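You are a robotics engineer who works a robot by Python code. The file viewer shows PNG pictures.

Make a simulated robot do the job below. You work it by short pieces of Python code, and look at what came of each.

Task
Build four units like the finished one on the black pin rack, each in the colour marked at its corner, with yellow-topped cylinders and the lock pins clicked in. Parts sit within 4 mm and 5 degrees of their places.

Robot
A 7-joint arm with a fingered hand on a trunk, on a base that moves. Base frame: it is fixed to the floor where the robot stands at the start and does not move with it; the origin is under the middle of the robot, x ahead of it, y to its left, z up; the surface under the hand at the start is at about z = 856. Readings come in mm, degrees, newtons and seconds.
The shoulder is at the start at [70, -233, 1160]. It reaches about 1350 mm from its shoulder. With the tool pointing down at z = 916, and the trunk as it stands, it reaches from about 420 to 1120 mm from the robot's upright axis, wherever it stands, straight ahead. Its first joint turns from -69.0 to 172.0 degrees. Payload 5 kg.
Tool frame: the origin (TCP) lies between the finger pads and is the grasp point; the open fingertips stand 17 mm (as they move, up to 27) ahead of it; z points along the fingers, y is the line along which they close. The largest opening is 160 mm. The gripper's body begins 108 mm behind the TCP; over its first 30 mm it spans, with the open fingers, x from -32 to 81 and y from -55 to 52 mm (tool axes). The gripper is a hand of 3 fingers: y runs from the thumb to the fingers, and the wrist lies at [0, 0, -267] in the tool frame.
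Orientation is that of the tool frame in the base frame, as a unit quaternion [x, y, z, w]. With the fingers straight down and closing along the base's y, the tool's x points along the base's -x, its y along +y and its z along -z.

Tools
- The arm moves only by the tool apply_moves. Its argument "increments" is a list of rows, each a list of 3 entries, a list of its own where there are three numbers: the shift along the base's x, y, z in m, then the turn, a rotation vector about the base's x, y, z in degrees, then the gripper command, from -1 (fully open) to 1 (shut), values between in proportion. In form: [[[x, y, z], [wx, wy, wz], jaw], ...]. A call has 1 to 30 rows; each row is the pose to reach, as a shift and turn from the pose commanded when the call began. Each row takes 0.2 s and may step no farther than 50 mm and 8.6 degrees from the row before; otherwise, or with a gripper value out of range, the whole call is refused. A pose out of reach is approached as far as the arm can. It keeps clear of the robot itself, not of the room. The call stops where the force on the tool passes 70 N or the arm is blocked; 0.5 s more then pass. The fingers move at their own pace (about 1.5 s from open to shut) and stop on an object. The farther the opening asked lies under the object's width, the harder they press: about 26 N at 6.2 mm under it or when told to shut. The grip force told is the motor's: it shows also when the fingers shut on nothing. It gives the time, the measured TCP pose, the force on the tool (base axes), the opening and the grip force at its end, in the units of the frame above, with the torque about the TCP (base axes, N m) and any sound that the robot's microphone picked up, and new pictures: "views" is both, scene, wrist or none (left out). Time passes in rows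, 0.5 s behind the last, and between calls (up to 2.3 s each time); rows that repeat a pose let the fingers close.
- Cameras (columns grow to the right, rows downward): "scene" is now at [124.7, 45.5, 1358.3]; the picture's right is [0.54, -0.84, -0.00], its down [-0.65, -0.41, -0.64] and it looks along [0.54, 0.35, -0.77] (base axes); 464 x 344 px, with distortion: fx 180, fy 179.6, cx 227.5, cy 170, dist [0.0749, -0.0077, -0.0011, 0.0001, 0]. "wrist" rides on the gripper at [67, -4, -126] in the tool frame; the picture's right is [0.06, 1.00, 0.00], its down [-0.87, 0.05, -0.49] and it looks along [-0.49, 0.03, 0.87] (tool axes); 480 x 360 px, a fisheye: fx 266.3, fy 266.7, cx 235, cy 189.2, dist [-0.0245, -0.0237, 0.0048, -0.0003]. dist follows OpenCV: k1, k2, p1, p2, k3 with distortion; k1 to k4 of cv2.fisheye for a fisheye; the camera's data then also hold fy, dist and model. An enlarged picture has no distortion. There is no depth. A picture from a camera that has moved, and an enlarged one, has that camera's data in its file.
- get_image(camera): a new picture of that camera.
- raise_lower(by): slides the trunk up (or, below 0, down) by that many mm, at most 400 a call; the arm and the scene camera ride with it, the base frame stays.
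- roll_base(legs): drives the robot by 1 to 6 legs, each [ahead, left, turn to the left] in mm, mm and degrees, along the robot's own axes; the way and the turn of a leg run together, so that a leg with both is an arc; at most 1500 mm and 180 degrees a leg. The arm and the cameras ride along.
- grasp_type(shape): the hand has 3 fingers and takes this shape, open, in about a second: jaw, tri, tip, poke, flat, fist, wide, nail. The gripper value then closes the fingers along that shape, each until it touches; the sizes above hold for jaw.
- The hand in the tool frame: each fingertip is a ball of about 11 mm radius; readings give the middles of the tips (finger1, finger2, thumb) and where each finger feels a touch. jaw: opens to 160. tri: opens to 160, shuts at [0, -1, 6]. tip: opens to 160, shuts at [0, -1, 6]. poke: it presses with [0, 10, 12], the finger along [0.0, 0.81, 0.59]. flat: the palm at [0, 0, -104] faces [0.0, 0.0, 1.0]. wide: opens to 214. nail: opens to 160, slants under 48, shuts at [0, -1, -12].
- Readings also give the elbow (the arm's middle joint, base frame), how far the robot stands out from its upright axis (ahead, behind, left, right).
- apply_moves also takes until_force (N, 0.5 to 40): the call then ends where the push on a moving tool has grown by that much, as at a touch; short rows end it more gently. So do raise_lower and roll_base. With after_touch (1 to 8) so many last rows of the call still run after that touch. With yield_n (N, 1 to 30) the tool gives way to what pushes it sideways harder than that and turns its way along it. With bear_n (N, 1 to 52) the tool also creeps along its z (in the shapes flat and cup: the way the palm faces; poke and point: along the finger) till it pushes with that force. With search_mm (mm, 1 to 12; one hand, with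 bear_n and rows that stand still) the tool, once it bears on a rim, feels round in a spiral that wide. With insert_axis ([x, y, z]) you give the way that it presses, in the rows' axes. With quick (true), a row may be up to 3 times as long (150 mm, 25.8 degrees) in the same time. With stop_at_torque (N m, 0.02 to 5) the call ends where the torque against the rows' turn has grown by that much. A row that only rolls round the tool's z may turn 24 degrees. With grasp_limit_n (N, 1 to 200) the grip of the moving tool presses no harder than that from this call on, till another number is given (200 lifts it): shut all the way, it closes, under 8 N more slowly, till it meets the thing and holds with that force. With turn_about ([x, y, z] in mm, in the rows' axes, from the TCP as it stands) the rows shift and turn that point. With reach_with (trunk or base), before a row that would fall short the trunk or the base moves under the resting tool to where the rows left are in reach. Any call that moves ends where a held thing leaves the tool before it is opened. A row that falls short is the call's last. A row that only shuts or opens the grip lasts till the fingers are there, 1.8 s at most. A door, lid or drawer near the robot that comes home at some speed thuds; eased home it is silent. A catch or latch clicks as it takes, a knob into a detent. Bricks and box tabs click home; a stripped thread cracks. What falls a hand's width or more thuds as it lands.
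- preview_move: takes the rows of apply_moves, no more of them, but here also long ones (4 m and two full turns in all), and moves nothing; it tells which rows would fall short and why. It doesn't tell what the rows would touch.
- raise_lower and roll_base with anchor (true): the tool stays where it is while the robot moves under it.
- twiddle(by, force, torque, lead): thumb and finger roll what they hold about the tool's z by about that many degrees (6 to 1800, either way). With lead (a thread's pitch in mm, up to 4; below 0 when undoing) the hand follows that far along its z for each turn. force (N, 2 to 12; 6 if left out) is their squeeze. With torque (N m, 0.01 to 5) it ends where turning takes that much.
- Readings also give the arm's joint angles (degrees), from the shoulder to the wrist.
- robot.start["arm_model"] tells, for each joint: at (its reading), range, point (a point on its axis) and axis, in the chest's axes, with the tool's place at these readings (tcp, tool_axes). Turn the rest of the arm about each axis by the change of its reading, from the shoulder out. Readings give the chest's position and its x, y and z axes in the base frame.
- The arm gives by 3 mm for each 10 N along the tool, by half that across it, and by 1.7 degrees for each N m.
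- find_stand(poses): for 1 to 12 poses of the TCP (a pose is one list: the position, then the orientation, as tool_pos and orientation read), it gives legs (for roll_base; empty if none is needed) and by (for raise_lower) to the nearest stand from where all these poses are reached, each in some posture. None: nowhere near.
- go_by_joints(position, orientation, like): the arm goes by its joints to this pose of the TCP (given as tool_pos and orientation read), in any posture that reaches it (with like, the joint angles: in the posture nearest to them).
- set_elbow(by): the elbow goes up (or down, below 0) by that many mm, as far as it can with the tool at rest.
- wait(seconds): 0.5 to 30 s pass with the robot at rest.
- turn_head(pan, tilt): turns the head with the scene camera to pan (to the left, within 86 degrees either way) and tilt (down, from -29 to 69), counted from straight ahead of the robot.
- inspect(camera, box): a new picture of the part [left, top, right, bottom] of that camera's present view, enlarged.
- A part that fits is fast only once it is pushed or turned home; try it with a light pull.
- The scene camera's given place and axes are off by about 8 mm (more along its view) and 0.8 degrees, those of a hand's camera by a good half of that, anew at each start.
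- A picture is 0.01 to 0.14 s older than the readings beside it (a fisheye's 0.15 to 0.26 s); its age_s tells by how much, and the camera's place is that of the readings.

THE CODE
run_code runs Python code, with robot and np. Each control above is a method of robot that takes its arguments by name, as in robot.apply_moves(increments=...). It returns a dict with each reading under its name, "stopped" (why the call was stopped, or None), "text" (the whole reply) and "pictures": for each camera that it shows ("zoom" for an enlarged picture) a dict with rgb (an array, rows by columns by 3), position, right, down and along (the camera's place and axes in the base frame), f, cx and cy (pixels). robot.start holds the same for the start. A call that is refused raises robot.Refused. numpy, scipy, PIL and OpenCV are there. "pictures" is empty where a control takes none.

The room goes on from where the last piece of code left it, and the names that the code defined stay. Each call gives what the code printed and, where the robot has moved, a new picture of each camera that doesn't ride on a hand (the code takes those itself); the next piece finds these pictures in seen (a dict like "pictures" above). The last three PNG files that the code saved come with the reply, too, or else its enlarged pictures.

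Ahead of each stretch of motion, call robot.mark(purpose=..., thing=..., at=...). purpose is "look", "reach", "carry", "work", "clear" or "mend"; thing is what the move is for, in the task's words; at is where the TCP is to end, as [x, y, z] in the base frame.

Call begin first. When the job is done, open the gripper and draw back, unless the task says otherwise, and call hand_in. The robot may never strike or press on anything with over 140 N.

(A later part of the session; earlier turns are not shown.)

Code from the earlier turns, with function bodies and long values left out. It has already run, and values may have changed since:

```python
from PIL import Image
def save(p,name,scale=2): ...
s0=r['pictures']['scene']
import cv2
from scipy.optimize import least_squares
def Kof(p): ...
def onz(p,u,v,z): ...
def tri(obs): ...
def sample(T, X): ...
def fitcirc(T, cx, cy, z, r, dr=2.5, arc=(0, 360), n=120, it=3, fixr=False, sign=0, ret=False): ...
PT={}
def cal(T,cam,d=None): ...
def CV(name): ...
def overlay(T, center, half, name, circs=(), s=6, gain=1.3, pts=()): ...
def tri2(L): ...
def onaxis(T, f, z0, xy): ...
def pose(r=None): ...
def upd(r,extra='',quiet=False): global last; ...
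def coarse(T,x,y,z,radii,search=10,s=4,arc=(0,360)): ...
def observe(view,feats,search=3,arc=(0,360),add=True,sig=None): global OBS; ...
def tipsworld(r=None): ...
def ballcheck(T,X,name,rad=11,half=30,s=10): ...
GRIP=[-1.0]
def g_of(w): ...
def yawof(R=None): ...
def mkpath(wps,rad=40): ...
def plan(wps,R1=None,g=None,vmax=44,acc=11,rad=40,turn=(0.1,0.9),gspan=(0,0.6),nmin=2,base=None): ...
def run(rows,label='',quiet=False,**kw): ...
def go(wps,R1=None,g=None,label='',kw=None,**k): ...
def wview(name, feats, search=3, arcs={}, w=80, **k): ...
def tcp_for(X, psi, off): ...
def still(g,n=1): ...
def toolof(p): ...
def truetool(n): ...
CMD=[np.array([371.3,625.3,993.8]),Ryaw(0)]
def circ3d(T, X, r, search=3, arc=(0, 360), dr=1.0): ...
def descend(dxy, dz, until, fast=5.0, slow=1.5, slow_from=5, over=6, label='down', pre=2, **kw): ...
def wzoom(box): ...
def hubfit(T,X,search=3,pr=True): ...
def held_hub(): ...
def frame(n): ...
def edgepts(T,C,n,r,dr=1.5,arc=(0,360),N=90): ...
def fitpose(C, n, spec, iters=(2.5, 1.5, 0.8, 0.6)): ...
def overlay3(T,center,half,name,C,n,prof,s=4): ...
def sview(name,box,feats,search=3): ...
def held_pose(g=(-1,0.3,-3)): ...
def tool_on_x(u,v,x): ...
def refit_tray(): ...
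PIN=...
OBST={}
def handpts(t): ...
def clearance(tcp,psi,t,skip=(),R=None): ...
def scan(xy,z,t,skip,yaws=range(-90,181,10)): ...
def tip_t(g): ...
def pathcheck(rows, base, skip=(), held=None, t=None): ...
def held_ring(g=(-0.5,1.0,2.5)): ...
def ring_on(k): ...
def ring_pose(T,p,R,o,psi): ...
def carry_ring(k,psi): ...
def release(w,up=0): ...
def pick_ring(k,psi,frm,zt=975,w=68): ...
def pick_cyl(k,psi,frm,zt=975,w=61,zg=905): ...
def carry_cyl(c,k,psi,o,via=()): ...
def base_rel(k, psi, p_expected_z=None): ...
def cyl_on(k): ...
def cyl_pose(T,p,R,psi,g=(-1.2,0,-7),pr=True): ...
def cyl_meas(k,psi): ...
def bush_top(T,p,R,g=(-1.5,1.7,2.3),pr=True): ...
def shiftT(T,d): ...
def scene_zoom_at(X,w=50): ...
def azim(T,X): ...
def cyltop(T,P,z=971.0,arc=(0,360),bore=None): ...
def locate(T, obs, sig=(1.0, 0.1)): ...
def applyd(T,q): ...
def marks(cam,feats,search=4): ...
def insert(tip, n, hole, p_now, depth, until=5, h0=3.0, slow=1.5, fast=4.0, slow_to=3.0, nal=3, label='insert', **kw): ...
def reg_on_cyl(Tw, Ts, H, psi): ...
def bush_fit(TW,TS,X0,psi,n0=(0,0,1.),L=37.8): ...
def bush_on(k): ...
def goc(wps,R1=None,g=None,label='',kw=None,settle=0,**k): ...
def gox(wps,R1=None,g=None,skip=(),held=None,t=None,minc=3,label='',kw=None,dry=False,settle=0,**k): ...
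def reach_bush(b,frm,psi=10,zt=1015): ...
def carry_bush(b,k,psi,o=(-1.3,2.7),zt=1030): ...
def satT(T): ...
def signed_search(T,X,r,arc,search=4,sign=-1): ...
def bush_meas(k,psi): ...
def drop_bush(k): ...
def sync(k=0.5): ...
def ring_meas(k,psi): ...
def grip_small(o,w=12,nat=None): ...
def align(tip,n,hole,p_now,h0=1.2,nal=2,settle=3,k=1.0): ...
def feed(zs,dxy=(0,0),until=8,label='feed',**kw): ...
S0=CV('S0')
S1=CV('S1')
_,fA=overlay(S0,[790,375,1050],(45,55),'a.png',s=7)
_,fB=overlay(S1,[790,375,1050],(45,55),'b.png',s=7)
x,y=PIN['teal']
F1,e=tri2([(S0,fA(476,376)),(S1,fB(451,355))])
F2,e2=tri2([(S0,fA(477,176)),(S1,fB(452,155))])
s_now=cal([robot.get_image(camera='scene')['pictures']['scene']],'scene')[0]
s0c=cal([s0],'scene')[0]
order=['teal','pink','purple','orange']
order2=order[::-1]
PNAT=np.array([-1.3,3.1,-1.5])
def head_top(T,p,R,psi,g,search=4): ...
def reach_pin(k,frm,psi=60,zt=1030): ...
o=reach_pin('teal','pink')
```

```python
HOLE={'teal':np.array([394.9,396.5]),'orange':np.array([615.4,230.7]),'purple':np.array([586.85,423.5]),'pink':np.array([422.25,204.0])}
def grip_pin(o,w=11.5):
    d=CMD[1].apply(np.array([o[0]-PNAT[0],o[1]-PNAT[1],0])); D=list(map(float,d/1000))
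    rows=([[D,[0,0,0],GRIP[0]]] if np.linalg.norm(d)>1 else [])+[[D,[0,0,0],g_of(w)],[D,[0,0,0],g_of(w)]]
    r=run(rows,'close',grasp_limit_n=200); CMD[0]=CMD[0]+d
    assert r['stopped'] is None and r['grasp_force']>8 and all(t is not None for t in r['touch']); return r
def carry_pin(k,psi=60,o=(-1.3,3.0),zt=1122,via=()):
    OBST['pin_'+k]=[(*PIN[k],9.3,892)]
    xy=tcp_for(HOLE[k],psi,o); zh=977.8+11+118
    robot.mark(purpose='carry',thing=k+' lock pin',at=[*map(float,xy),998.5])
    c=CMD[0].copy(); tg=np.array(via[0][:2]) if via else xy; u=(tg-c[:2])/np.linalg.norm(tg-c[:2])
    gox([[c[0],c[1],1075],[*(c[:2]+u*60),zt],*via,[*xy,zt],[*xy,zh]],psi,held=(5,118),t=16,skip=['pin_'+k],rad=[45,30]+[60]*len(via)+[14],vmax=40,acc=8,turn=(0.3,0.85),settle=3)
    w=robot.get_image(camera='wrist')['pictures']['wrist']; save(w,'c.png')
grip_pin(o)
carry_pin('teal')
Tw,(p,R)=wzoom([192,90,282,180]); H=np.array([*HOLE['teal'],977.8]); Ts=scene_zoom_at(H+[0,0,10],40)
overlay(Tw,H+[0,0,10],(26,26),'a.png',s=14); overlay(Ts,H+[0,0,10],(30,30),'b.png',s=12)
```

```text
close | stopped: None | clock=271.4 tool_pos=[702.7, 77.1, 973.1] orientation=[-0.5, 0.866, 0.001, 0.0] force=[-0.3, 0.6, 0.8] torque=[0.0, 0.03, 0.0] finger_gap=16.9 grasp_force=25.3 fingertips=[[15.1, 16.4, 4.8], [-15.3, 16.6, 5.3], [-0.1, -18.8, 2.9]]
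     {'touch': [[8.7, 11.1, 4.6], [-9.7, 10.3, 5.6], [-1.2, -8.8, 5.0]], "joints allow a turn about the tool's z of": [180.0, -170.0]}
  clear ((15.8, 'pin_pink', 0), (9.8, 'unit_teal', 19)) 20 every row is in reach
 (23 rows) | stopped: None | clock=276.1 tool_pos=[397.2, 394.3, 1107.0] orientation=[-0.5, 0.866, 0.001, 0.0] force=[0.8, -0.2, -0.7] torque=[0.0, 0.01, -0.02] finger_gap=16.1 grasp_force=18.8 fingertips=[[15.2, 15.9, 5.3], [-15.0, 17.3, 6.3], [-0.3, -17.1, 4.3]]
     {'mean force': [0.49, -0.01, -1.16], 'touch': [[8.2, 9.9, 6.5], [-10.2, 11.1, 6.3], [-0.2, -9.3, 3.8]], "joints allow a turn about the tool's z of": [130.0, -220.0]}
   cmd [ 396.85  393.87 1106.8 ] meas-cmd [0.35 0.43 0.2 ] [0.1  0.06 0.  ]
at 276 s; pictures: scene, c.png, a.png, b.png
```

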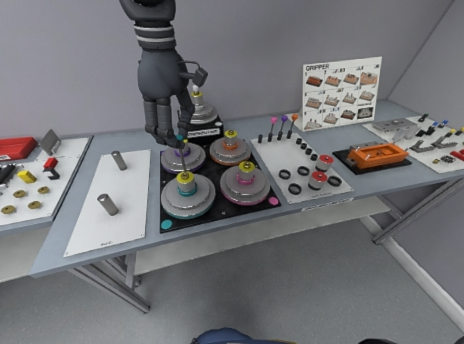

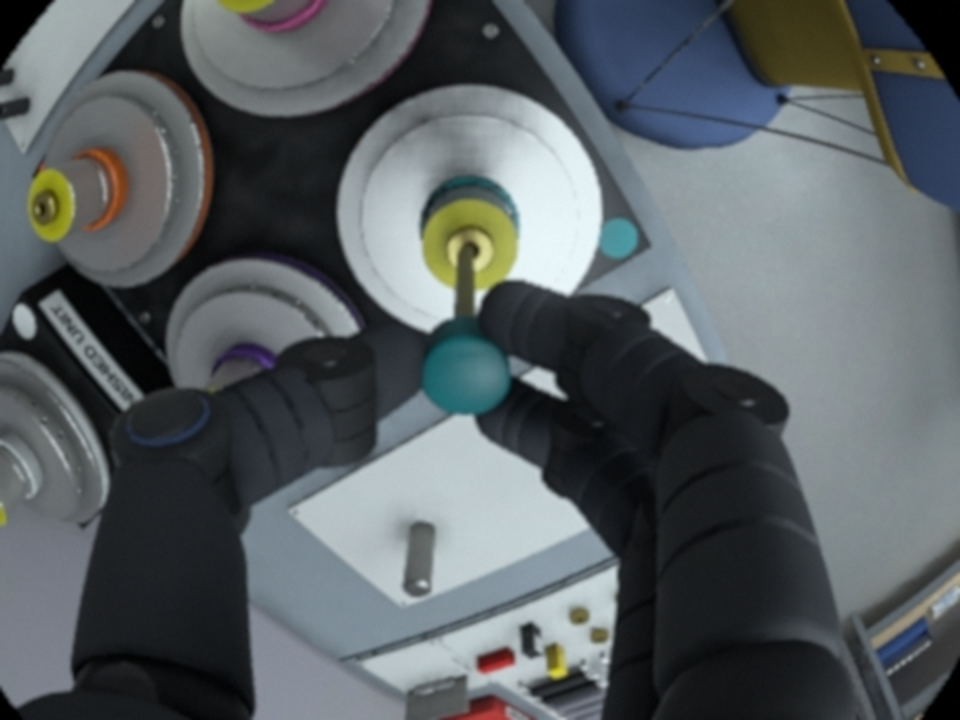

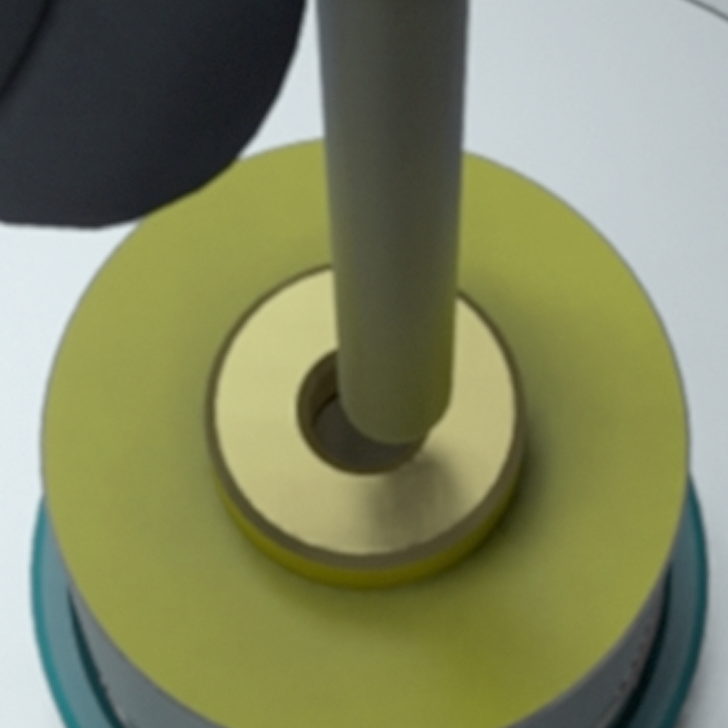

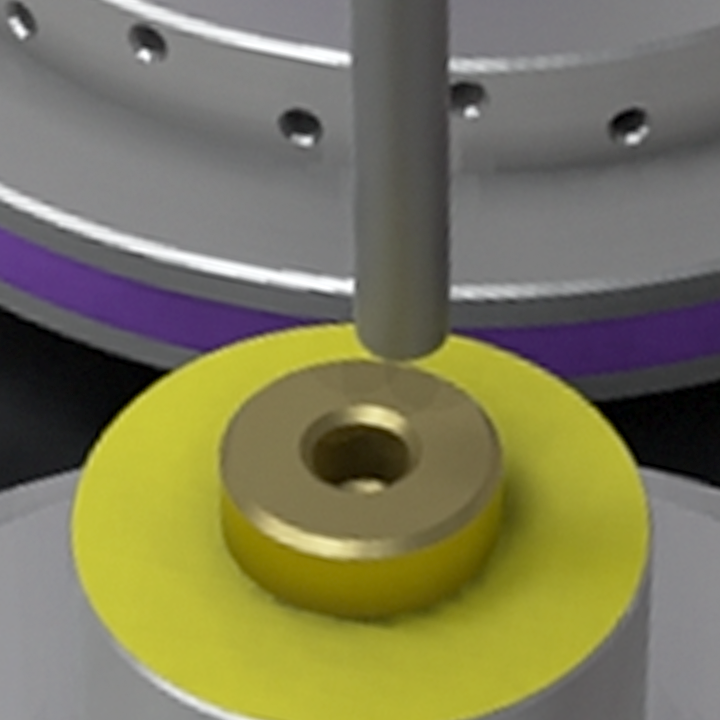

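```python
un=lambda v:np.array(v,float)/np.linalg.norm(v)
def shaft_rays(T,A,n,hs,r=3.9,search=5.0,ref=None):
    # middle of the shaft's silhouette at heights hs above A
    c=T[0]['position']; out=[]
    for h in hs:
        X=A+h*n; e=un(np.cross(n,X-c)); s=np.arange(-search-r-1,search+r+1.01,0.1); t=np.linspace(-1.5,1.5,7)
        im=sample(T,X+t[:,None,None]*n+s[None,:,None]*e).astype(np.float32)
        if (im.sum(2)==0).any(): continue
        pr=cv2.GaussianBlur(im.mean(0)[None],(0,0),1.5)[0]; G=np.linalg.norm(np.gradient(pr,axis=0),axis=1)
        best=None
        for w in range(int(2*r*10)-4,int(2*r*10)+5):
            sc=np.sqrt(G[:-w]*G[w:]); i=sc.argmax()
            if best is None or sc[i]>best[0]: best=(sc[i],i,w)
        sc,i,w=best; out.append((h,X+e*(s[i]+s[i+w])/2,(s[i]+s[i+w])/2,w/20,sc))
    return out
def fit_axis(data,A,n):
    def f(q):
        a=A+[q[0],q[1],0]; nn=un(n+[q[2],q[3],0]); r=[]
        for c,X in data:
            m=un(np.cross(X-c,nn)); r.append((a-c)@m)
        return np.array(r)
    q=least_squares(f,np.zeros(4),loss='cauchy',f_scale=0.15,x_scale=[1,1,.01,.01]); return A+[q.x[0],q.x[1],0],un(n+[q.x[2],q.x[3],0]),np.abs(q.fun)
def pin_meas(k,psi=60,L=119.0,top=-1.5):
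    H=np.array([*HOLE[k],977.8])
    Tw,(p,R)=wzoom([192,90,282,180]); Ts=scene_zoom_at(H+[0,0,10],40)+scene_zoom_at(H+[0,0,60],44); az=azim(Ts,H)
    x,y=coarse(Ts,*H,[5.15,11.15],2.5,s=6,arc=(az+60,az+300)); b=fitcirc(Ts,x,y,H[2],5.15,dr=0.6,fixr=True); bb=fitcirc(Ts,x,y,969.1,24.5,dr=1.2,arc=(az+80,az+280),fixr=True)
    x,y=coarse(Tw,H[0],H[1],969.1,[24.45],4,arc=(psi+40,psi+320)); aa=fitcirc(Tw,x,y,969.1,24.45,dr=0.8,arc=(psi+60,psi+300))
    a=fitcirc(Tw,aa[0],aa[1],H[2],11.15,dr=0.7,arc=(psi+50,psi+310))
    print('  hole scene',b,bb,'wrist',a,aa)
    dS=np.r_[H[:2]-b[:2],0]; dW=np.r_[H[:2]-a[:2],0]; TS=shiftT(Ts,dS); TW=shiftT(Tw,dW); p=p+dW
    head=p+R.apply([-1.3,3.0,top]); n=R.apply([0,0,-1.]); A=head-L*n
    for it,srch in enumerate((5.0,1.0)):
        dw=shaft_rays(TW,A,n,np.arange(6,70,6),search=srch); ds=shaft_rays(TS,A,n,np.arange(4,85,6),search=srch)
        A,n,e=fit_axis([(TW[0]['position'],d[1]) for d in dw]+[(TS[0]['position'],d[1]) for d in ds],A,n)
    print('  axis res',np.round(e,1),'r',np.median([d[3] for d in dw]),np.median([d[3] for d in ds]))
    # the end of the shaft, from the near edge as the wrist camera sees it and as the scene camera does
    ends=[]
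    for T in (TW,TS):
        c=T[0]['position']; u=c-A; u=un(u-n*(u@n)); e=np.cross(n,u); hs=np.arange(-7,7.01,0.1); th=np.radians(np.linspace(-45,45,11))
        X=A+hs[None,:,None]*n+3.9*(np.cos(th)[:,None,None]*u+np.sin(th)[:,None,None]*e)
        G=np.linalg.norm(np.gradient(cv2.GaussianBlur(sample(T,X).astype(np.float32),(0,0),sigmaX=3,sigmaY=0.1),axis=1),axis=2); sc=np.sqrt(G).mean(0); ends.append(hs[sc.argmax()])
    tip=A+n*ends[1]; print('  ends',ends,'tip',tip,'tilt',np.degrees(n[:2]),'d',H-tip,'head in tool',R.inv().apply(A+L*n-p),'length',(head-tip)@n)
    prof=[(0,3.9),(20,3.9),(40,3.9)]
    overlay3(TW,H+[0,0,12],(22,22),'a.png',tip,n,prof+[],s=14); overlay3(TS,H+[0,0,25],(32,36),'b.png',tip,n,prof,s=10)
    return tip,n,H,p
tip,n,H,p_now=pin_meas('teal')
```

```text
hole scene [394.61 396.38   5.15   0.03] [394.27 396.35  24.5    0.02] wrist [394.74 396.01  11.04   0.01] [394.87 396.17  24.78   0.02]
  axis res [0.1 0.  0.  0.  0.  0.  0.  0.  0.  0.  0.  0.1 0.  0.  0.1 0.  0.  0.1
 0.1 0.1 0.3 0.2 0.  0.  0. ] r 3.95 3.85
  ends [np.float64(4.599999999999959), np.float64(3.8999999999999613)] tip [395.58 393.07 991.78] tilt [-0.41  0.59] d [ -0.68   3.43 -13.98] head in tool [-0.89  1.93 -1.5 ] length 115.12228578190991
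at 276 s; pictures: a.png, b.png
```

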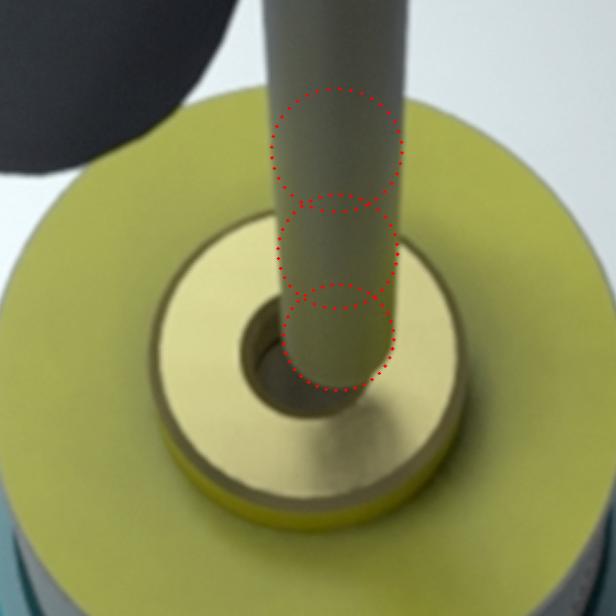

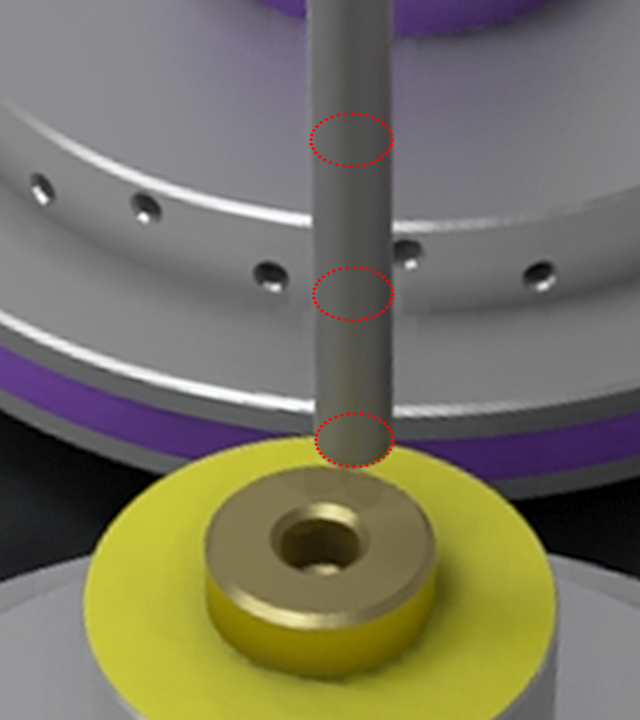

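```python
align(tip,n,H,p_now,h0=3.5,nal=3,settle=2)
tip,n,H,p_now=pin_meas('teal',L=115.5)
```

```text
align | stopped: None | clock=277.2 tool_pos=[396.2, 396.0, 1097.2] orientation=[-0.501, 0.866, 0.007, -0.001] force=[0.8, -0.7, -0.5] torque=[-0.02, -0.02, 0.04] finger_gap=16.1 grasp_force=18.7 fingertips=[[15.2, 15.9, 5.3], [-15.0, 17.3, 6.3], [-0.3, -17.1, 4.3]]
     {'mean force': [-0.12, -0.27, -0.65], 'touch': [[9.2, 9.8, 6.2], [-10.4, 11.0, 6.9], [-1.6, -9.1, 4.3]], "joints allow a turn about the tool's z of": [120.0, -220.0]}
  hole scene [394.55 396.42   5.15   0.09] [394.23 396.41  24.5    0.02] wrist [394.26 397.13  11.08   0.01] [394.4  397.27  24.89   0.02]
  axis res [0.  0.  0.  0.  0.  0.  0.  0.  0.  0.  0.  0.  0.  0.1 0.  0.1 0.1 0.
 0.  0.  0.1 0.  0.2 0.1 0. ] r 4.0 3.85
  ends [np.float64(-4.000000000000011), np.float64(-4.9000000000000075)] tip [394.71 397.37 976.99] tilt [0.03 0.03] d [ 0.19 -0.87  0.81] head in tool [-2.18  2.09 -1.53] length 120.38124054996304
at 277 s; pictures: scene, a.png, b.png
```

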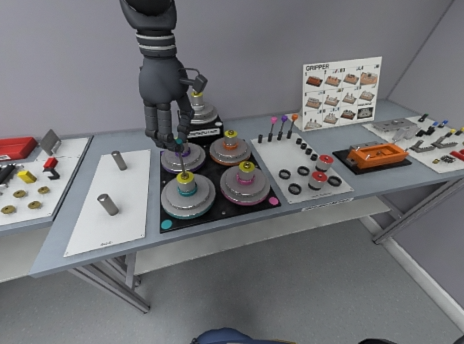

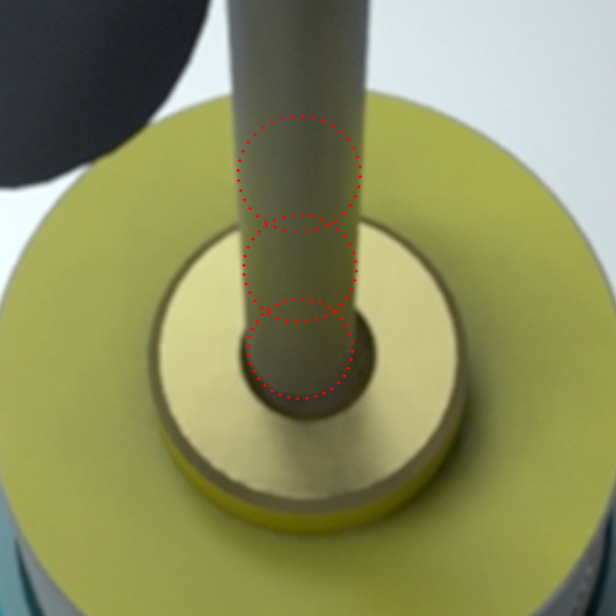

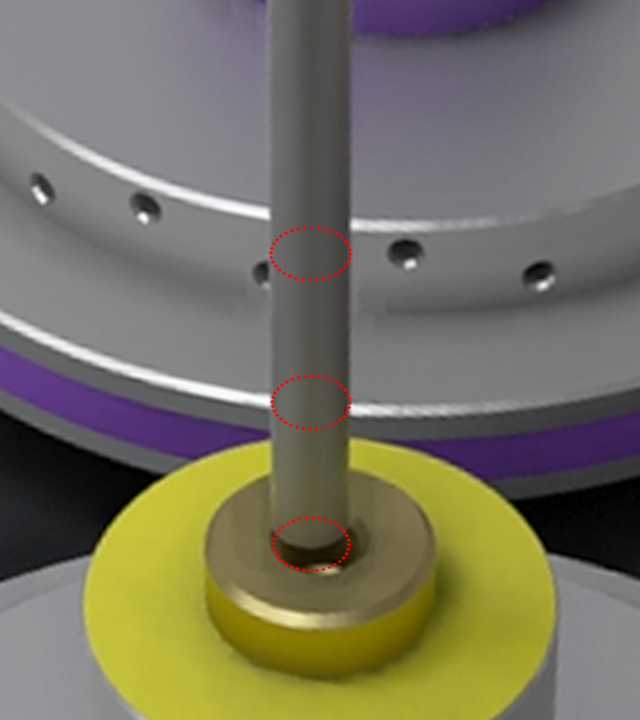

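```python
z0=CMD[0][2]; print('start',CMD[0],pose()[0])
zs=[1,2.3,3.6,5,7,11,18,28,38,48,58,66,71,73.5,75.5,77.5,80,84,88,91,93.5,95.5,97,98.5,100]
r=feed(zs,(0.2,-0.8),6); print('went',z0-pose()[0][2]); print(r['text'])
Ts=scene_zoom_at([H[0],H[1],995],44); Image.fromarray(Ts[0]['rgb']).resize((928,696)).save('a.png')
```

```text
start [ 397.13  396.31 1096.38] [ 396.2  396.  1097.2]
feed | stopped: stopped in row 22: the force on the tool changed by as much as was asked; the commanded pose now lies on the row's line, as far along as the tool got | clock=283.2 tool_pos=[396.4, 393.9, 1005.4] orientation=[-0.501, 0.866, 0.007, -0.001] force=[0.2, -0.3, -0.3] torque=[0.0, -0.04, -0.03] finger_gap=15.9 grasp_force=19.2 fingertips=[[15.2, 15.9, 5.3], [-15.0, 17.3, 6.3], [-0.3, -17.1, 4.3]]
     {'touch': [[8.9, 10.4, 5.7], [-9.6, 10.7, 6.1], [-1.0, -9.0, 3.8]], "joints allow a turn about the tool's z of": [120.0, -220.0], 'stopped in row 22': "the force on the tool changed by as much as was asked; the commanded pose now lies on the row's line, as far along as the tool got"}
went 90.98376024463857
clock: 283.2
tool_pos: [396.4, 393.9, 1005.4]
orientation: [-0.501, 0.866, 0.007, -0.001]
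force: [0.2, -0.3, -0.3]
torque: [0.0, -0.04, -0.03]
finger_gap: 15.9
grasp_force: 19.2
shape: tri
fingertips: [[15.2, 15.9, 5.3], [-15.0, 17.3, 6.3], [-0.3, -17.1, 4.3]]
touch: [[8.9, 10.4, 5.7], [-9.6, 10.7, 6.1], [-1.0, -9.0, 3.8]]
joint angles: [130.3, 15.9, -106.9, 124.3, -62.7, 29.2, 49.1]
elbow: [355.0, -19.2, 1505.1]
joints allow a turn about the tool's z of: [120.0, -220.0]
trunk travel left (down, up): [-548.0, 392.0]
robot x, y, heading: [-139.9, 335.8, -0.7]
stands out: [606.0, 280.0, 280.0, 444.0]
chest position: [-134.1, 334.9, 1157.8]
chest axes: [[0.9999, -0.0095, -0.004], [0.0095, 1.0, 0.0022], [0.0039, -0.0022, 1.0]]
head pan, tilt: [-5.9, 44.0]
stopped in row 22: the force on the tool changed by as much as was asked; the commanded pose now lies on the row's line, as far along as the tool got
at 283 s; pictures: scene, a.png
```

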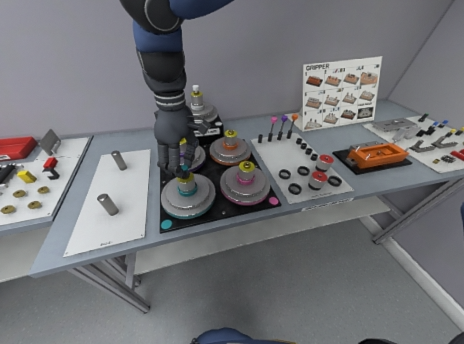

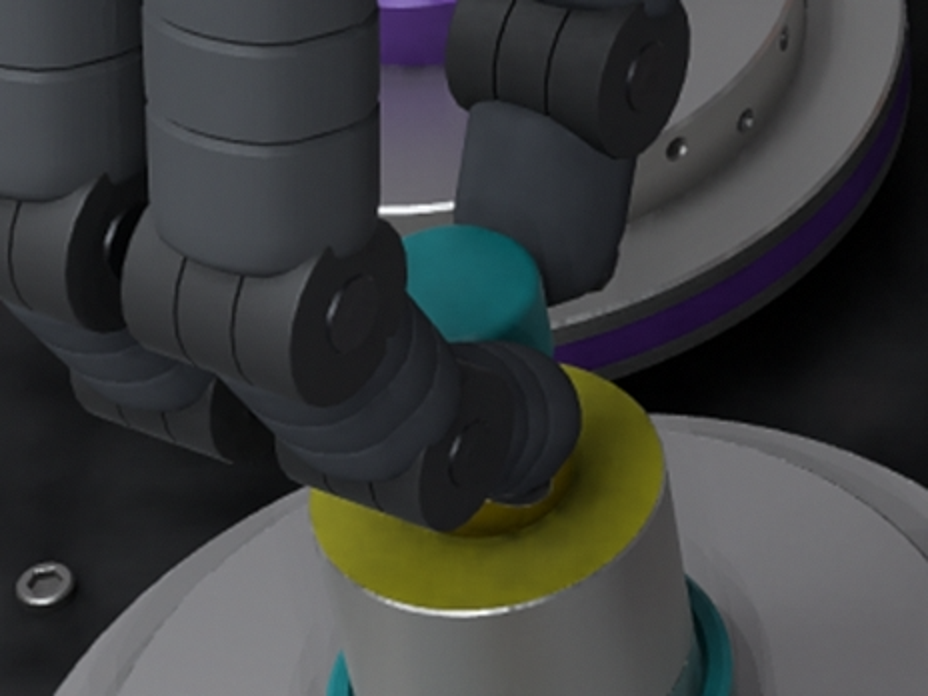

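```python
robot.mark(purpose='work',thing='teal lock pin',at=[396.4,394.0,998.0])
r=feed(list(np.arange(1.5,19,1.5)),(0,0),28,'press'); print(r['text'])
w=robot.get_image(camera='wrist')['pictures']['wrist']; save(w,'b.png')
Ts=scene_zoom_at([H[0],H[1],995],44); Image.fromarray(Ts[0]['rgb']).resize((928,696)).save('a.png')
```

```text
press | stopped: None | clock=286.1 tool_pos=[397.6, 395.0, 995.4] orientation=[-0.5, 0.866, 0.008, -0.001] force=[0.3, -2.5, 23.5] torque=[0.01, -0.02, 0.01] finger_gap=18.1 grasp_force=25.8 fingertips=[[14.7, 15.3, 4.9], [-15.3, 16.1, 4.2], [0.5, -18.2, 3.0]]
     {'touch': [[10.5, 10.9, 4.8], [-9.8, 10.3, 4.7], [-0.6, -8.9, 3.5]], "joints allow a turn about the tool's z of": [120.0, -220.0], 'heard': 'snap'}
clock: 286.1
tool_pos: [397.6, 395.0, 995.4]
orientation: [-0.5, 0.866, 0.008, -0.001]
force: [0.3, -2.5, 23.5]
torque: [0.01, -0.02, 0.01]
finger_gap: 18.1
grasp_force: 25.8
shape: tri
fingertips: [[14.7, 15.3, 4.9], [-15.3, 16.1, 4.2], [0.5, -18.2, 3.0]]
touch: [[10.5, 10.9, 4.8], [-9.8, 10.3, 4.7], [-0.6, -8.9, 3.5]]
joint angles: [129.3, 15.8, -107.2, 124.4, -62.5, 27.9, 49.2]
elbow: [362.4, -17.9, 1496.9]
joints allow a turn about the tool's z of: [120.0, -220.0]
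trunk travel left (down, up): [-548.0, 392.0]
robot x, y, heading: [-139.9, 335.8, -0.8]
stands out: [607.0, 280.0, 280.0, 444.0]
chest position: [-134.1, 334.5, 1157.2]
chest axes: [[1.0, -0.0096, -0.0027], [0.0096, 1.0, 0.0025], [0.0027, -0.0026, 1.0]]
head pan, tilt: [-5.9, 44.0]
heard: snap
at 286 s; pictures: scene, b.png, a.png
```

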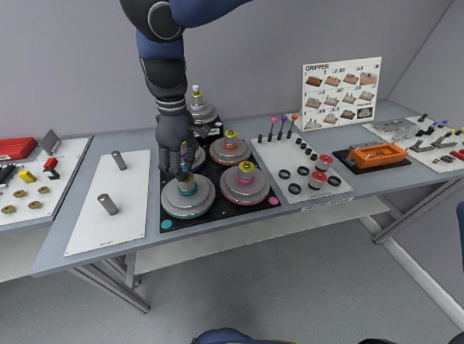

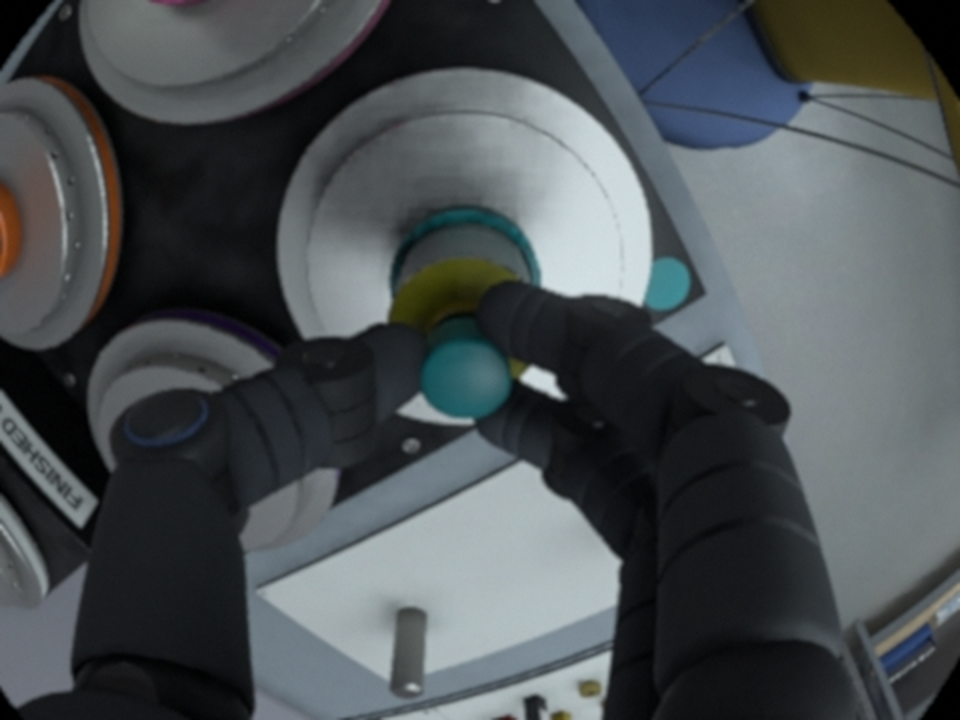

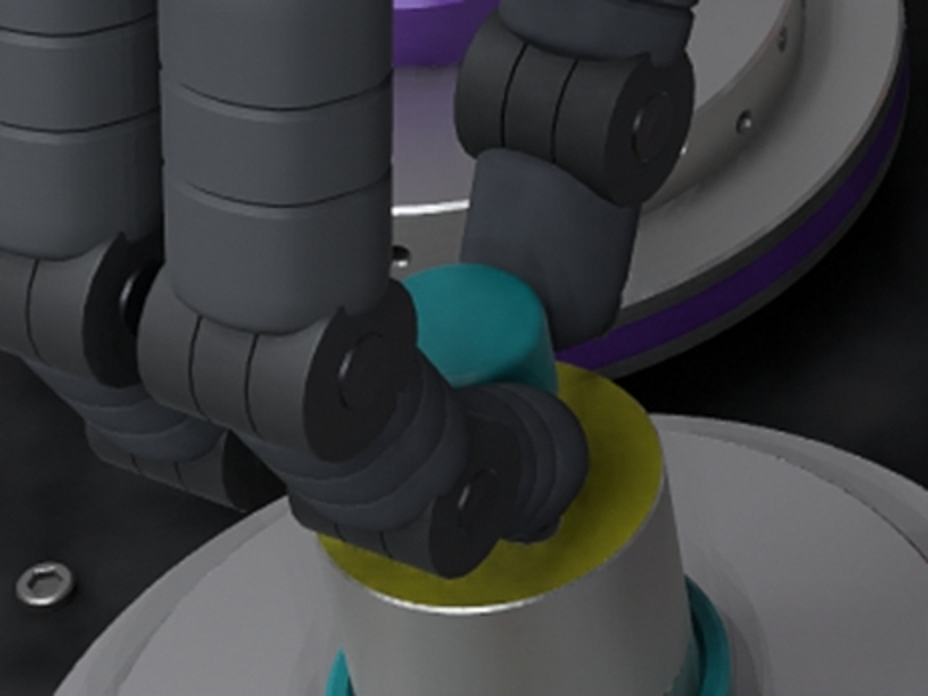

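```python
def head_height(k,arc=(-110,40),T=None):
    H=np.array([*HOLE[k],977.8]); Ts=T or scene_zoom_at(H+[0,0,15],44); az=azim(Ts,H)
    x,y=coarse(Ts,H[0],H[1],969.1,[24.5],3,arc=(az+110,az+290)); b=fitcirc(Ts,x,y,969.1,24.5,dr=1.0,arc=(az+110,az+290),fixr=True)
    x,y=coarse(Ts,b[0],b[1],999.5,[12.45],8,arc=(az+arc[0],az+arc[1])); f=fitcirc(Ts,x,y,999.5,12.45,dr=0.7,arc=(az+arc[0],az+arc[1]),fixr=True)
    z,r,e=onaxis(Ts,f,999.5,b[:2]); print('  ',k,'cyl',b,'head',f,'top above the cylinder',round(z+0.7-969.1,1),'side',round(e,2)); return z+0.7-969.1
Hs=np.array([*HOLE['teal'],977.8]); head_height('teal')
def pin_on(k): x,y=HOLE[k]; OBST['unit_'+k].append((x,y,12.5,1000.5))
def unload_open(k):
    robot.mark(purpose='clear',thing=k+' lock pin',at=[*map(float,HOLE[k]),1040.0])
    up=max(0,pose()[0][2]+1.0-CMD[0][2]); g=GRIP[0]
    r=run([[[0,0,up*0.55/1000],[0,0,0],g],[[0,0,up/1000],[0,0,0],g],[[0,0,up/1000],[0,0,0],g_of(35)]],'unload+open'); CMD[0][2]+=up; sync(); pin_on(k)
unload_open('teal')
o=reach_pin('pink','teal',zt=1036)
Ts=scene_zoom_at([*HOLE['teal'],975],50); Image.fromarray(Ts[0]['rgb']).resize((928,696)).save('c.png'); head_height('teal',(-90,90),Ts)
```

```text
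teal cyl [394.39 395.75  24.5    0.02] head [394.01 396.25  12.45   0.13] top above the cylinder 30.9 side -0.56
unload+open | stopped: None | clock=287.8 tool_pos=[396.0, 396.0, 996.3] orientation=[-0.5, 0.866, 0.007, -0.001] force=[-0.1, 0.4, -0.3] torque=[0.01, 0.01, 0.03] finger_gap=35.3 grasp_force=0.1 fingertips=[[15.0, 27.1, 5.9], [-15.0, 28.5, 7.3], [0.1, -28.8, 4.4]]
     {"joints allow a turn about the tool's z of": [120.0, -220.0]}
  clear ((14.4, 'pin_purple', 18), (1000000000.0, None, None)) 19 every row is in reach
 (21 rows) | stopped: None | clock=292.0 tool_pos=[707.5, 23.4, 973.1] orientation=[-0.501, 0.866, 0.001, -0.001] force=[0.4, 0.5, -0.1] torque=[0.03, 0.0, -0.01] finger_gap=35.2 grasp_force=0.1 fingertips=[[15.0, 27.1, 5.9], [-15.0, 28.1, 6.1], [0.1, -28.8, 4.4]]
     {'mean force': [0.18, -0.13, -0.52], "joints allow a turn about the tool's z of": [180.0, -160.0]}
   cmd [709.03  26.42 974.2 ] meas-cmd [-1.53 -3.02 -1.1 ] [0.04 0.16 0.1 ]
  head [707.63  30.7   12.45   0.02] bottom edge [707.5   30.34  12.15   0.03]
  in tool [-5.94  2.79 -1.51] by size [-3.25  2.69 -6.04]
   teal cyl [394.47 395.77  24.5    0.03] head [394.38 395.84  12.45   0.14] top above the cylinder 31.0 side -0.08
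at 292 s; pictures: scene, b.png, a.png, c.png
```

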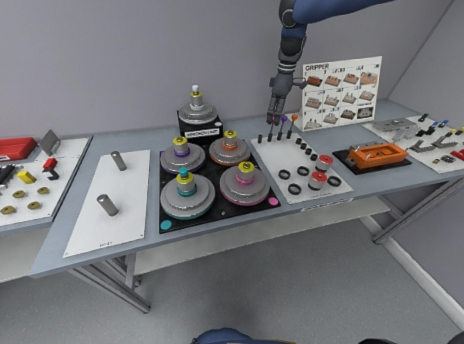

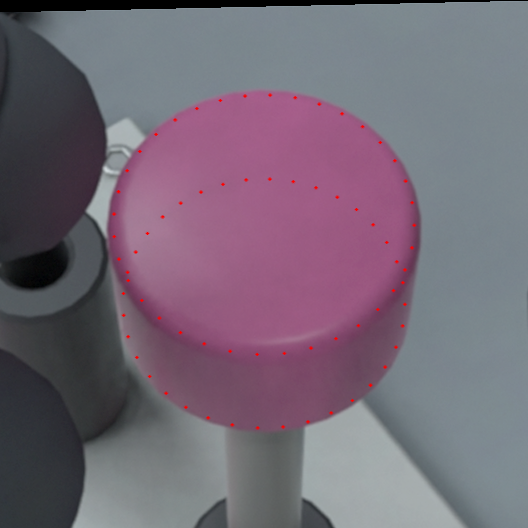

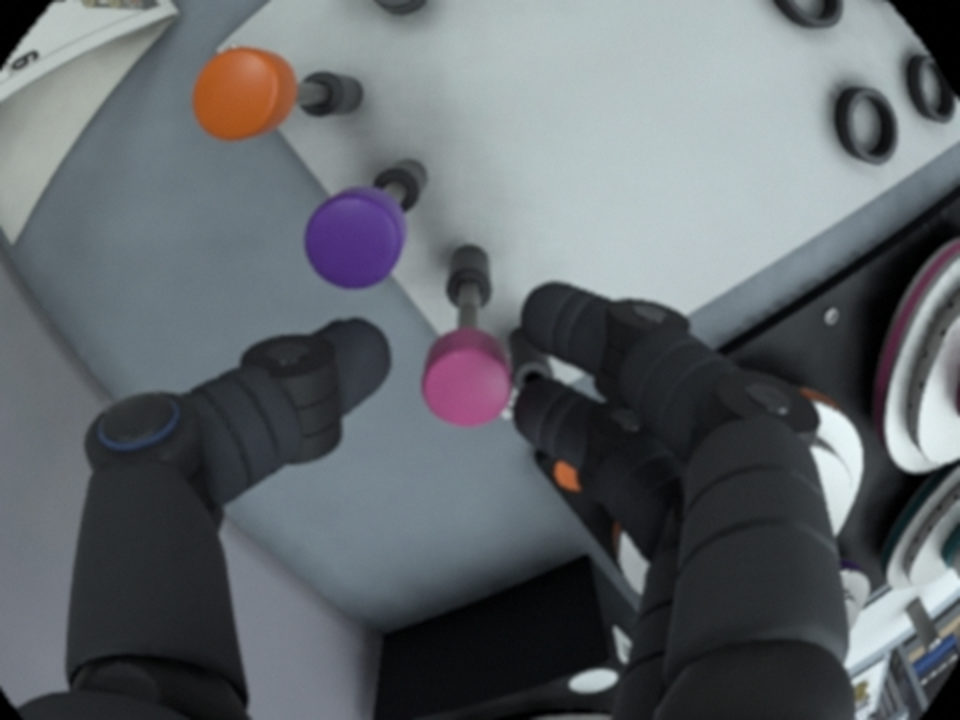

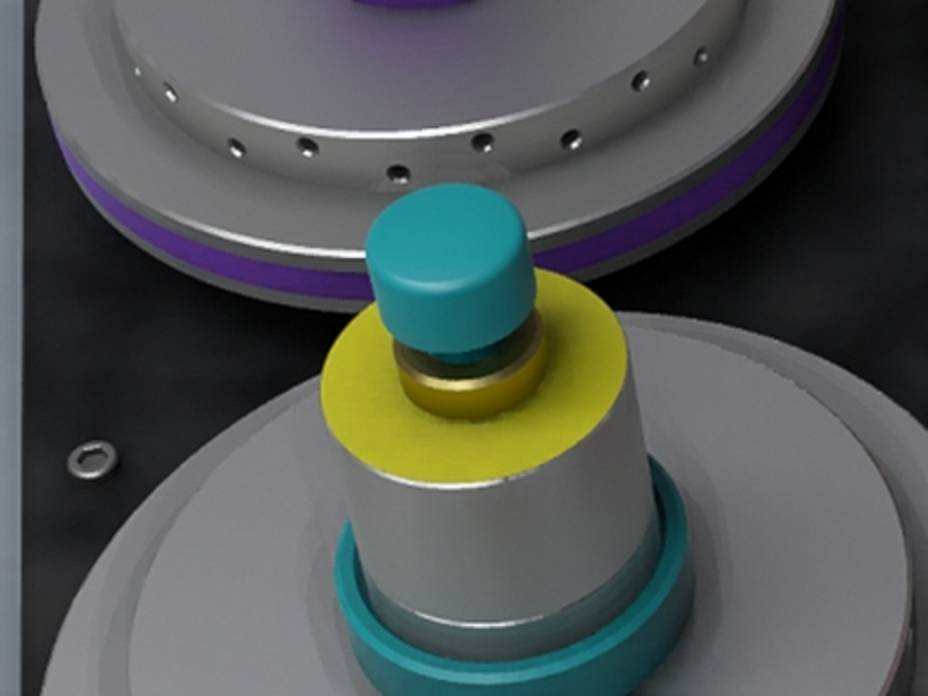

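```python
def grip_pin(o,w=11.5):
    d=CMD[1].apply(np.array([o[0]-PNAT[0],o[1]-PNAT[1],0])); D=list(map(float,d/1000)); m=np.linalg.norm(d)
    rows=[[D,[0,0,0],GRIP[0]]]*(0 if m<1 else 1 if m<3 else 2)+[[D,[0,0,0],g_of(w)],[D,[0,0,0],g_of(w)]]
    r=run(rows,'close',grasp_limit_n=200); CMD[0]=CMD[0]+d; sync(0.4)
    assert r['stopped'] is None and r['grasp_force']>8 and all(t is not None for t in r['touch']); return r
def carry_pin(k,psi=60,o=(-1.3,1.5),zt=1118,via=()):
    OBST['pin_'+k]=[(*PIN[k],9.3,892)]
    xy=tcp_for(HOLE[k],psi,o); zh=977.8+10+114
    robot.mark(purpose='carry',thing=k+' lock pin',at=[*map(float,xy),1005.0])
    c=CMD[0].copy(); tg=np.array(via[0][:2]) if via else xy; u=(tg-c[:2])/np.linalg.norm(tg-c[:2])
    gox([[c[0],c[1],1075],[*(c[:2]+u*60),zt],*via,[*xy,zt],[*xy,zh]],psi,held=(5,116),t=16,skip=['pin_'+k],rad=[45,30]+[60]*len(via)+[14],vmax=40,acc=8,turn=(0.3,0.85),settle=3)
grip_pin(o)
carry_pin('pink')
tip,n,H,p_now=pin_meas('pink',L=115.3)
```

```text
close | stopped: None | clock=293.9 tool_pos=[711.1, 29.0, 973.6] orientation=[-0.501, 0.866, 0.001, -0.001] force=[0.3, -0.6, -0.2] torque=[0.02, 0.03, 0.01] finger_gap=18.2 grasp_force=25.4 fingertips=[[15.0, 17.1, 5.4], [-14.7, 16.7, 4.8], [0.2, -17.1, 3.4]]
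     {'mean force': [-0.22, 0.01, 0.38], 'touch': [[9.0, 10.6, 4.7], [-9.8, 10.9, 4.8], [-0.7, -8.5, 2.9]], "joints allow a turn about the tool's z of": [180.0, -160.0]}
  clear ((17.7, 'pin_purple', 0), (6.8, 'unit_pink', 16)) 17 every row is in reach
 (20 rows) | stopped: None | clock=298.0 tool_pos=[423.8, 202.4, 1103.6] orientation=[-0.501, 0.866, 0.001, -0.001] force=[0.8, -0.2, -0.4] torque=[0.0, 0.0, 0.05] finger_gap=17.8 grasp_force=26.6 fingertips=[[15.0, 17.1, 5.4], [-14.7, 16.7, 4.8], [0.2, -17.1, 3.4]]
     {'mean force': [0.2, -0.05, -0.81], 'touch': [[10.5, 10.4, 5.2], [-9.2, 11.2, 4.4], [0.1, -8.0, 2.7]], "joints allow a turn about the tool's z of": [140.0, -200.0]}
   cmd [ 422.9   202.12 1101.8 ] meas-cmd [0.9  0.28 1.8 ] [0.04 0.16 0.1 ]
  hole scene [422.56 203.75   5.15   0.08] [422.17 204.07  24.5    0.02] wrist [422.86 204.63  11.05   0.01] [423.01 204.92  24.81   0.02]
  axis res [0.  0.1 0.  0.  0.  0.  0.  0.  0.  0.  0.  0.  0.  0.  0.  0.1 0.1 0.2
 0.2 0.  0.  0.1 0.  0. ] r 3.95 3.95
  ends [np.float64(-0.7000000000000224), np.float64(-5.200000000000006)] tip [421.61 200.7  982.82] tilt [-0.67  0.96] d [ 0.64  3.3  -5.02] head in tool [-1.01  2.68 -1.48] length 120.53201394464652
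at 298 s; pictures: scene, a.png, b.png
```

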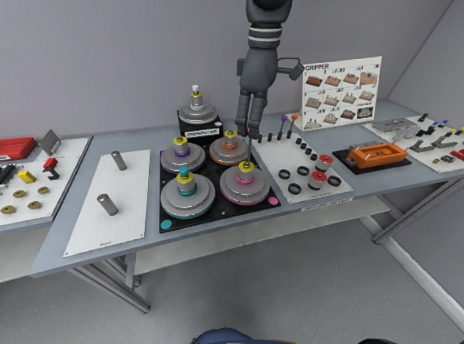

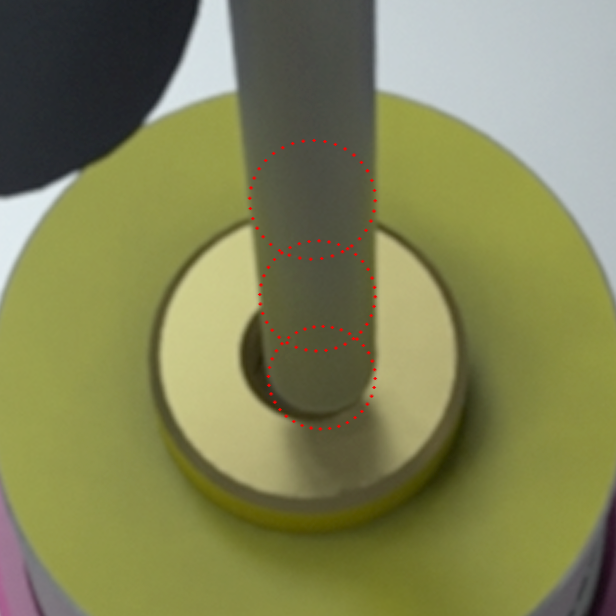

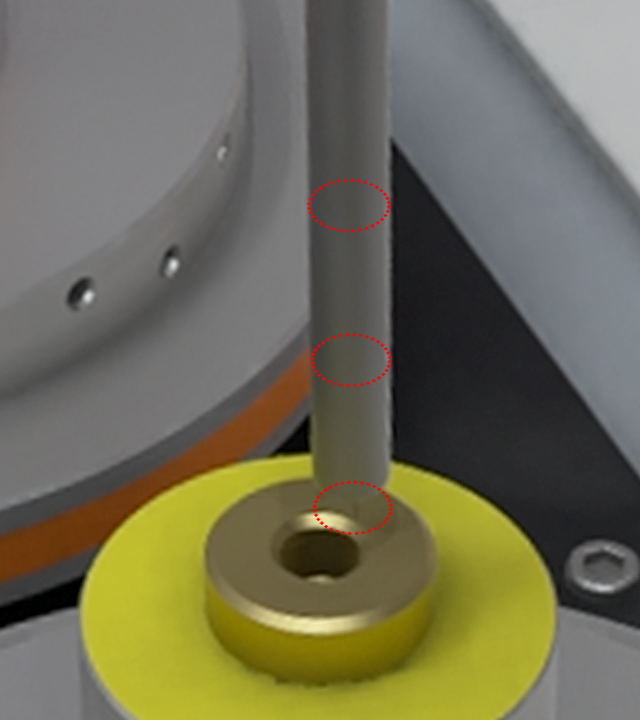

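```python
_pin_meas=pin_meas
def pin_meas2(k,psi=60):
    tip,n,H,p=_pin_meas(k,psi,L=115.3); ztip=p[2]+1.5-115.3; tip=tip+n*(ztip-tip[2])/n[2]; print('  => tip',tip,'d',H-tip); return tip,n,H,p
tip=tip+n*5.0
align(tip,n,H,p_now,h0=3.5,nal=3,settle=2,k=0.9)
tip,n,H,p_now=pin_meas2('pink')
```

```text
align | stopped: None | clock=299.1 tool_pos=[427.0, 204.5, 1096.1] orientation=[-0.501, 0.866, 0.007, -0.001] force=[-0.2, 0.5, -1.5] torque=[-0.01, -0.02, 0.0] finger_gap=17.8 grasp_force=26.6 fingertips=[[15.0, 17.1, 5.4], [-14.7, 16.7, 4.8], [0.2, -17.1, 3.4]]
     {'mean force': [0.25, 0.2, -0.29], 'touch': [[10.0, 11.1, 5.1], [-9.6, 10.5, 4.8], [-0.3, -7.6, 2.8]], "joints allow a turn about the tool's z of": [140.0, -200.0]}
  hole scene [422.68 203.76   5.15   0.08] [422.23 204.14  24.5    0.01] wrist [421.89 204.    11.07   0.01] [422.03 204.27  24.86   0.02]
  axis res [0.1 0.  0.  0.  0.1 0.  0.  0.  0.  0.  0.  0.1 0.3 0.1 0.  0.4 0.1 0.1
 0.1 0.  0.1 0.  0.  0.  0.1] r 3.95 3.825
  ends [np.float64(-1.2000000000000206), np.float64(-6.400000000000002)] tip [423.56 203.13 975.57] tilt [-0.22  0.36] d [-1.31  0.87  2.23] head in tool [-0.9   2.71 -1.51] length 121.69364981972286
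  => tip [423.54 203.17 981.91] d [-1.29  0.83 -4.11]
at 299 s; pictures: scene, a.png, b.png
```

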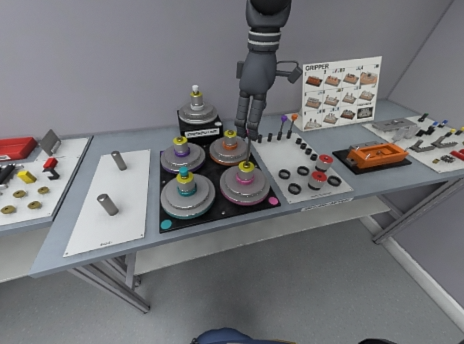

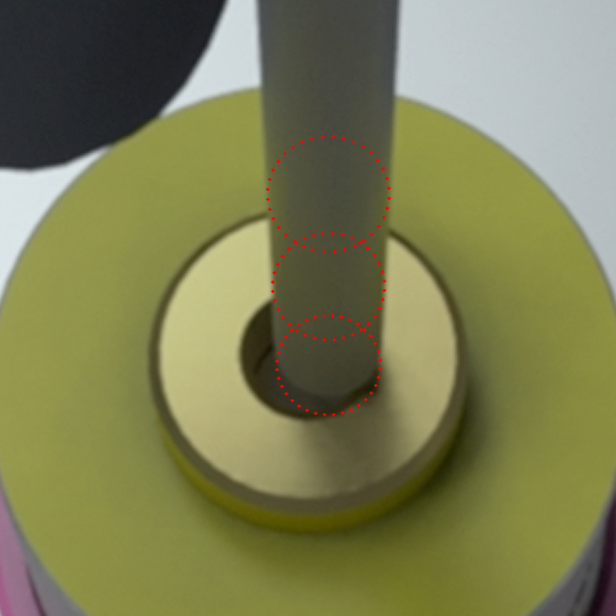

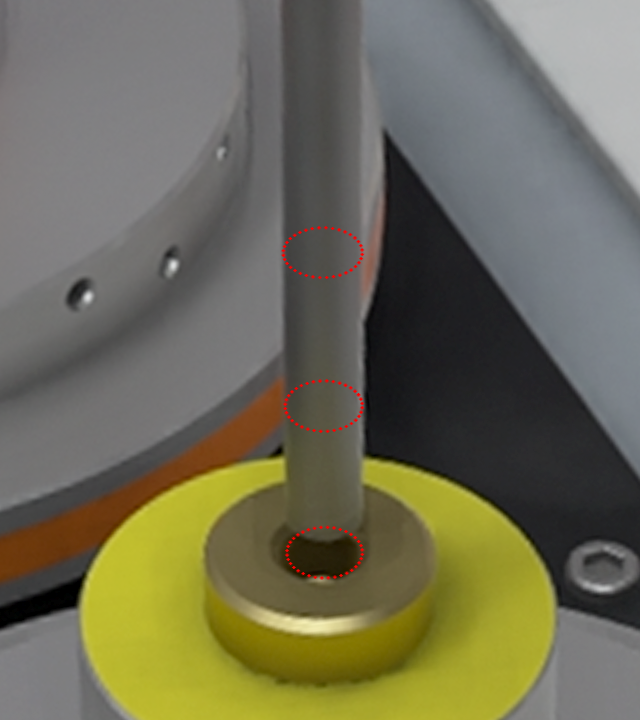

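```python
def feed_and_click(k,dxy,h):
    # h: height of the tip over the bush
    z0=pose()[0][2]; o=h-3.5
    zs=[0.7,1.8]+[z+o for z in [3.2,4.5,6.5,11,18,28,38,48,58,66,71,74,77,81,86,89.5,92,94,96,98]]
    r=feed(zs,dxy,6); z=pose()[0][2]; print('went',z0-z)
    if z>1009.5: 
        Ts=scene_zoom_at([*HOLE[k],990],44); Image.fromarray(Ts[0]['rgb']).resize((928,696)).save('a.png'); return False
    robot.mark(purpose='work',thing=k+' lock pin',at=[float(CMD[0][0]),float(CMD[0][1]),996.0])
    r=feed(list(np.arange(1.5,18.1,1.5)+(z-1005.4)*np.linspace(0,1,12)),(0,0),28,'press')
    Ts=scene_zoom_at([*HOLE[k],990],44); Image.fromarray(Ts[0]['rgb']).resize((928,696)).save('a.png'); head_height(k,T=Ts)
    return 'snap' in str(r.get('heard'))
ok=feed_and_click('pink',(-1.25,0.75),4.1); print(ok)
```

```text
feed | stopped: stopped in row 21: the force on the tool changed by as much as was asked; the commanded pose now lies on the row's line, as far along as the tool got | clock=304.7 tool_pos=[424.5, 203.2, 1004.8] orientation=[-0.5, 0.866, 0.009, 0.001] force=[0.7, -0.1, 0.3] torque=[-0.03, -0.01, -0.01] finger_gap=17.1 grasp_force=25.7 fingertips=[[15.0, 17.1, 5.4], [-14.9, 17.3, 5.9], [0.2, -17.1, 3.4]]
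     {'touch': [[10.2, 10.9, 4.9], [-9.8, 11.5, 4.7], [-0.6, -9.0, 3.1]], "joints allow a turn about the tool's z of": [140.0, -200.0], 'stopped in row 21': "the force on the tool changed by as much as was asked; the commanded pose now lies on the row's line, as far along as the tool got"}
went 91.29999999999995
press | stopped: None | clock=307.4 tool_pos=[424.7, 204.3, 996.9] orientation=[-0.501, 0.865, 0.01, 0.003] force=[2.3, -3.2, 20.9] torque=[-0.02, 0.03, -0.02] finger_gap=18.2 grasp_force=25.8 fingertips=[[14.6, 16.5, 4.8], [-15.3, 15.3, 5.0], [0.2, -17.1, 3.4]]
     {'touch': [[9.9, 11.0, 4.9], [-9.7, 10.3, 4.5], [-1.2, -7.9, 3.0]], "joints allow a turn about the tool's z of": [140.0, -200.0], 'heard': 'snap'}
   pink cyl [422.   204.31  24.5    0.08] head [418.5  201.71  12.45   0.22] top above the cylinder 28.8 side 3.46
True
at 307 s; pictures: scene, a.png
```

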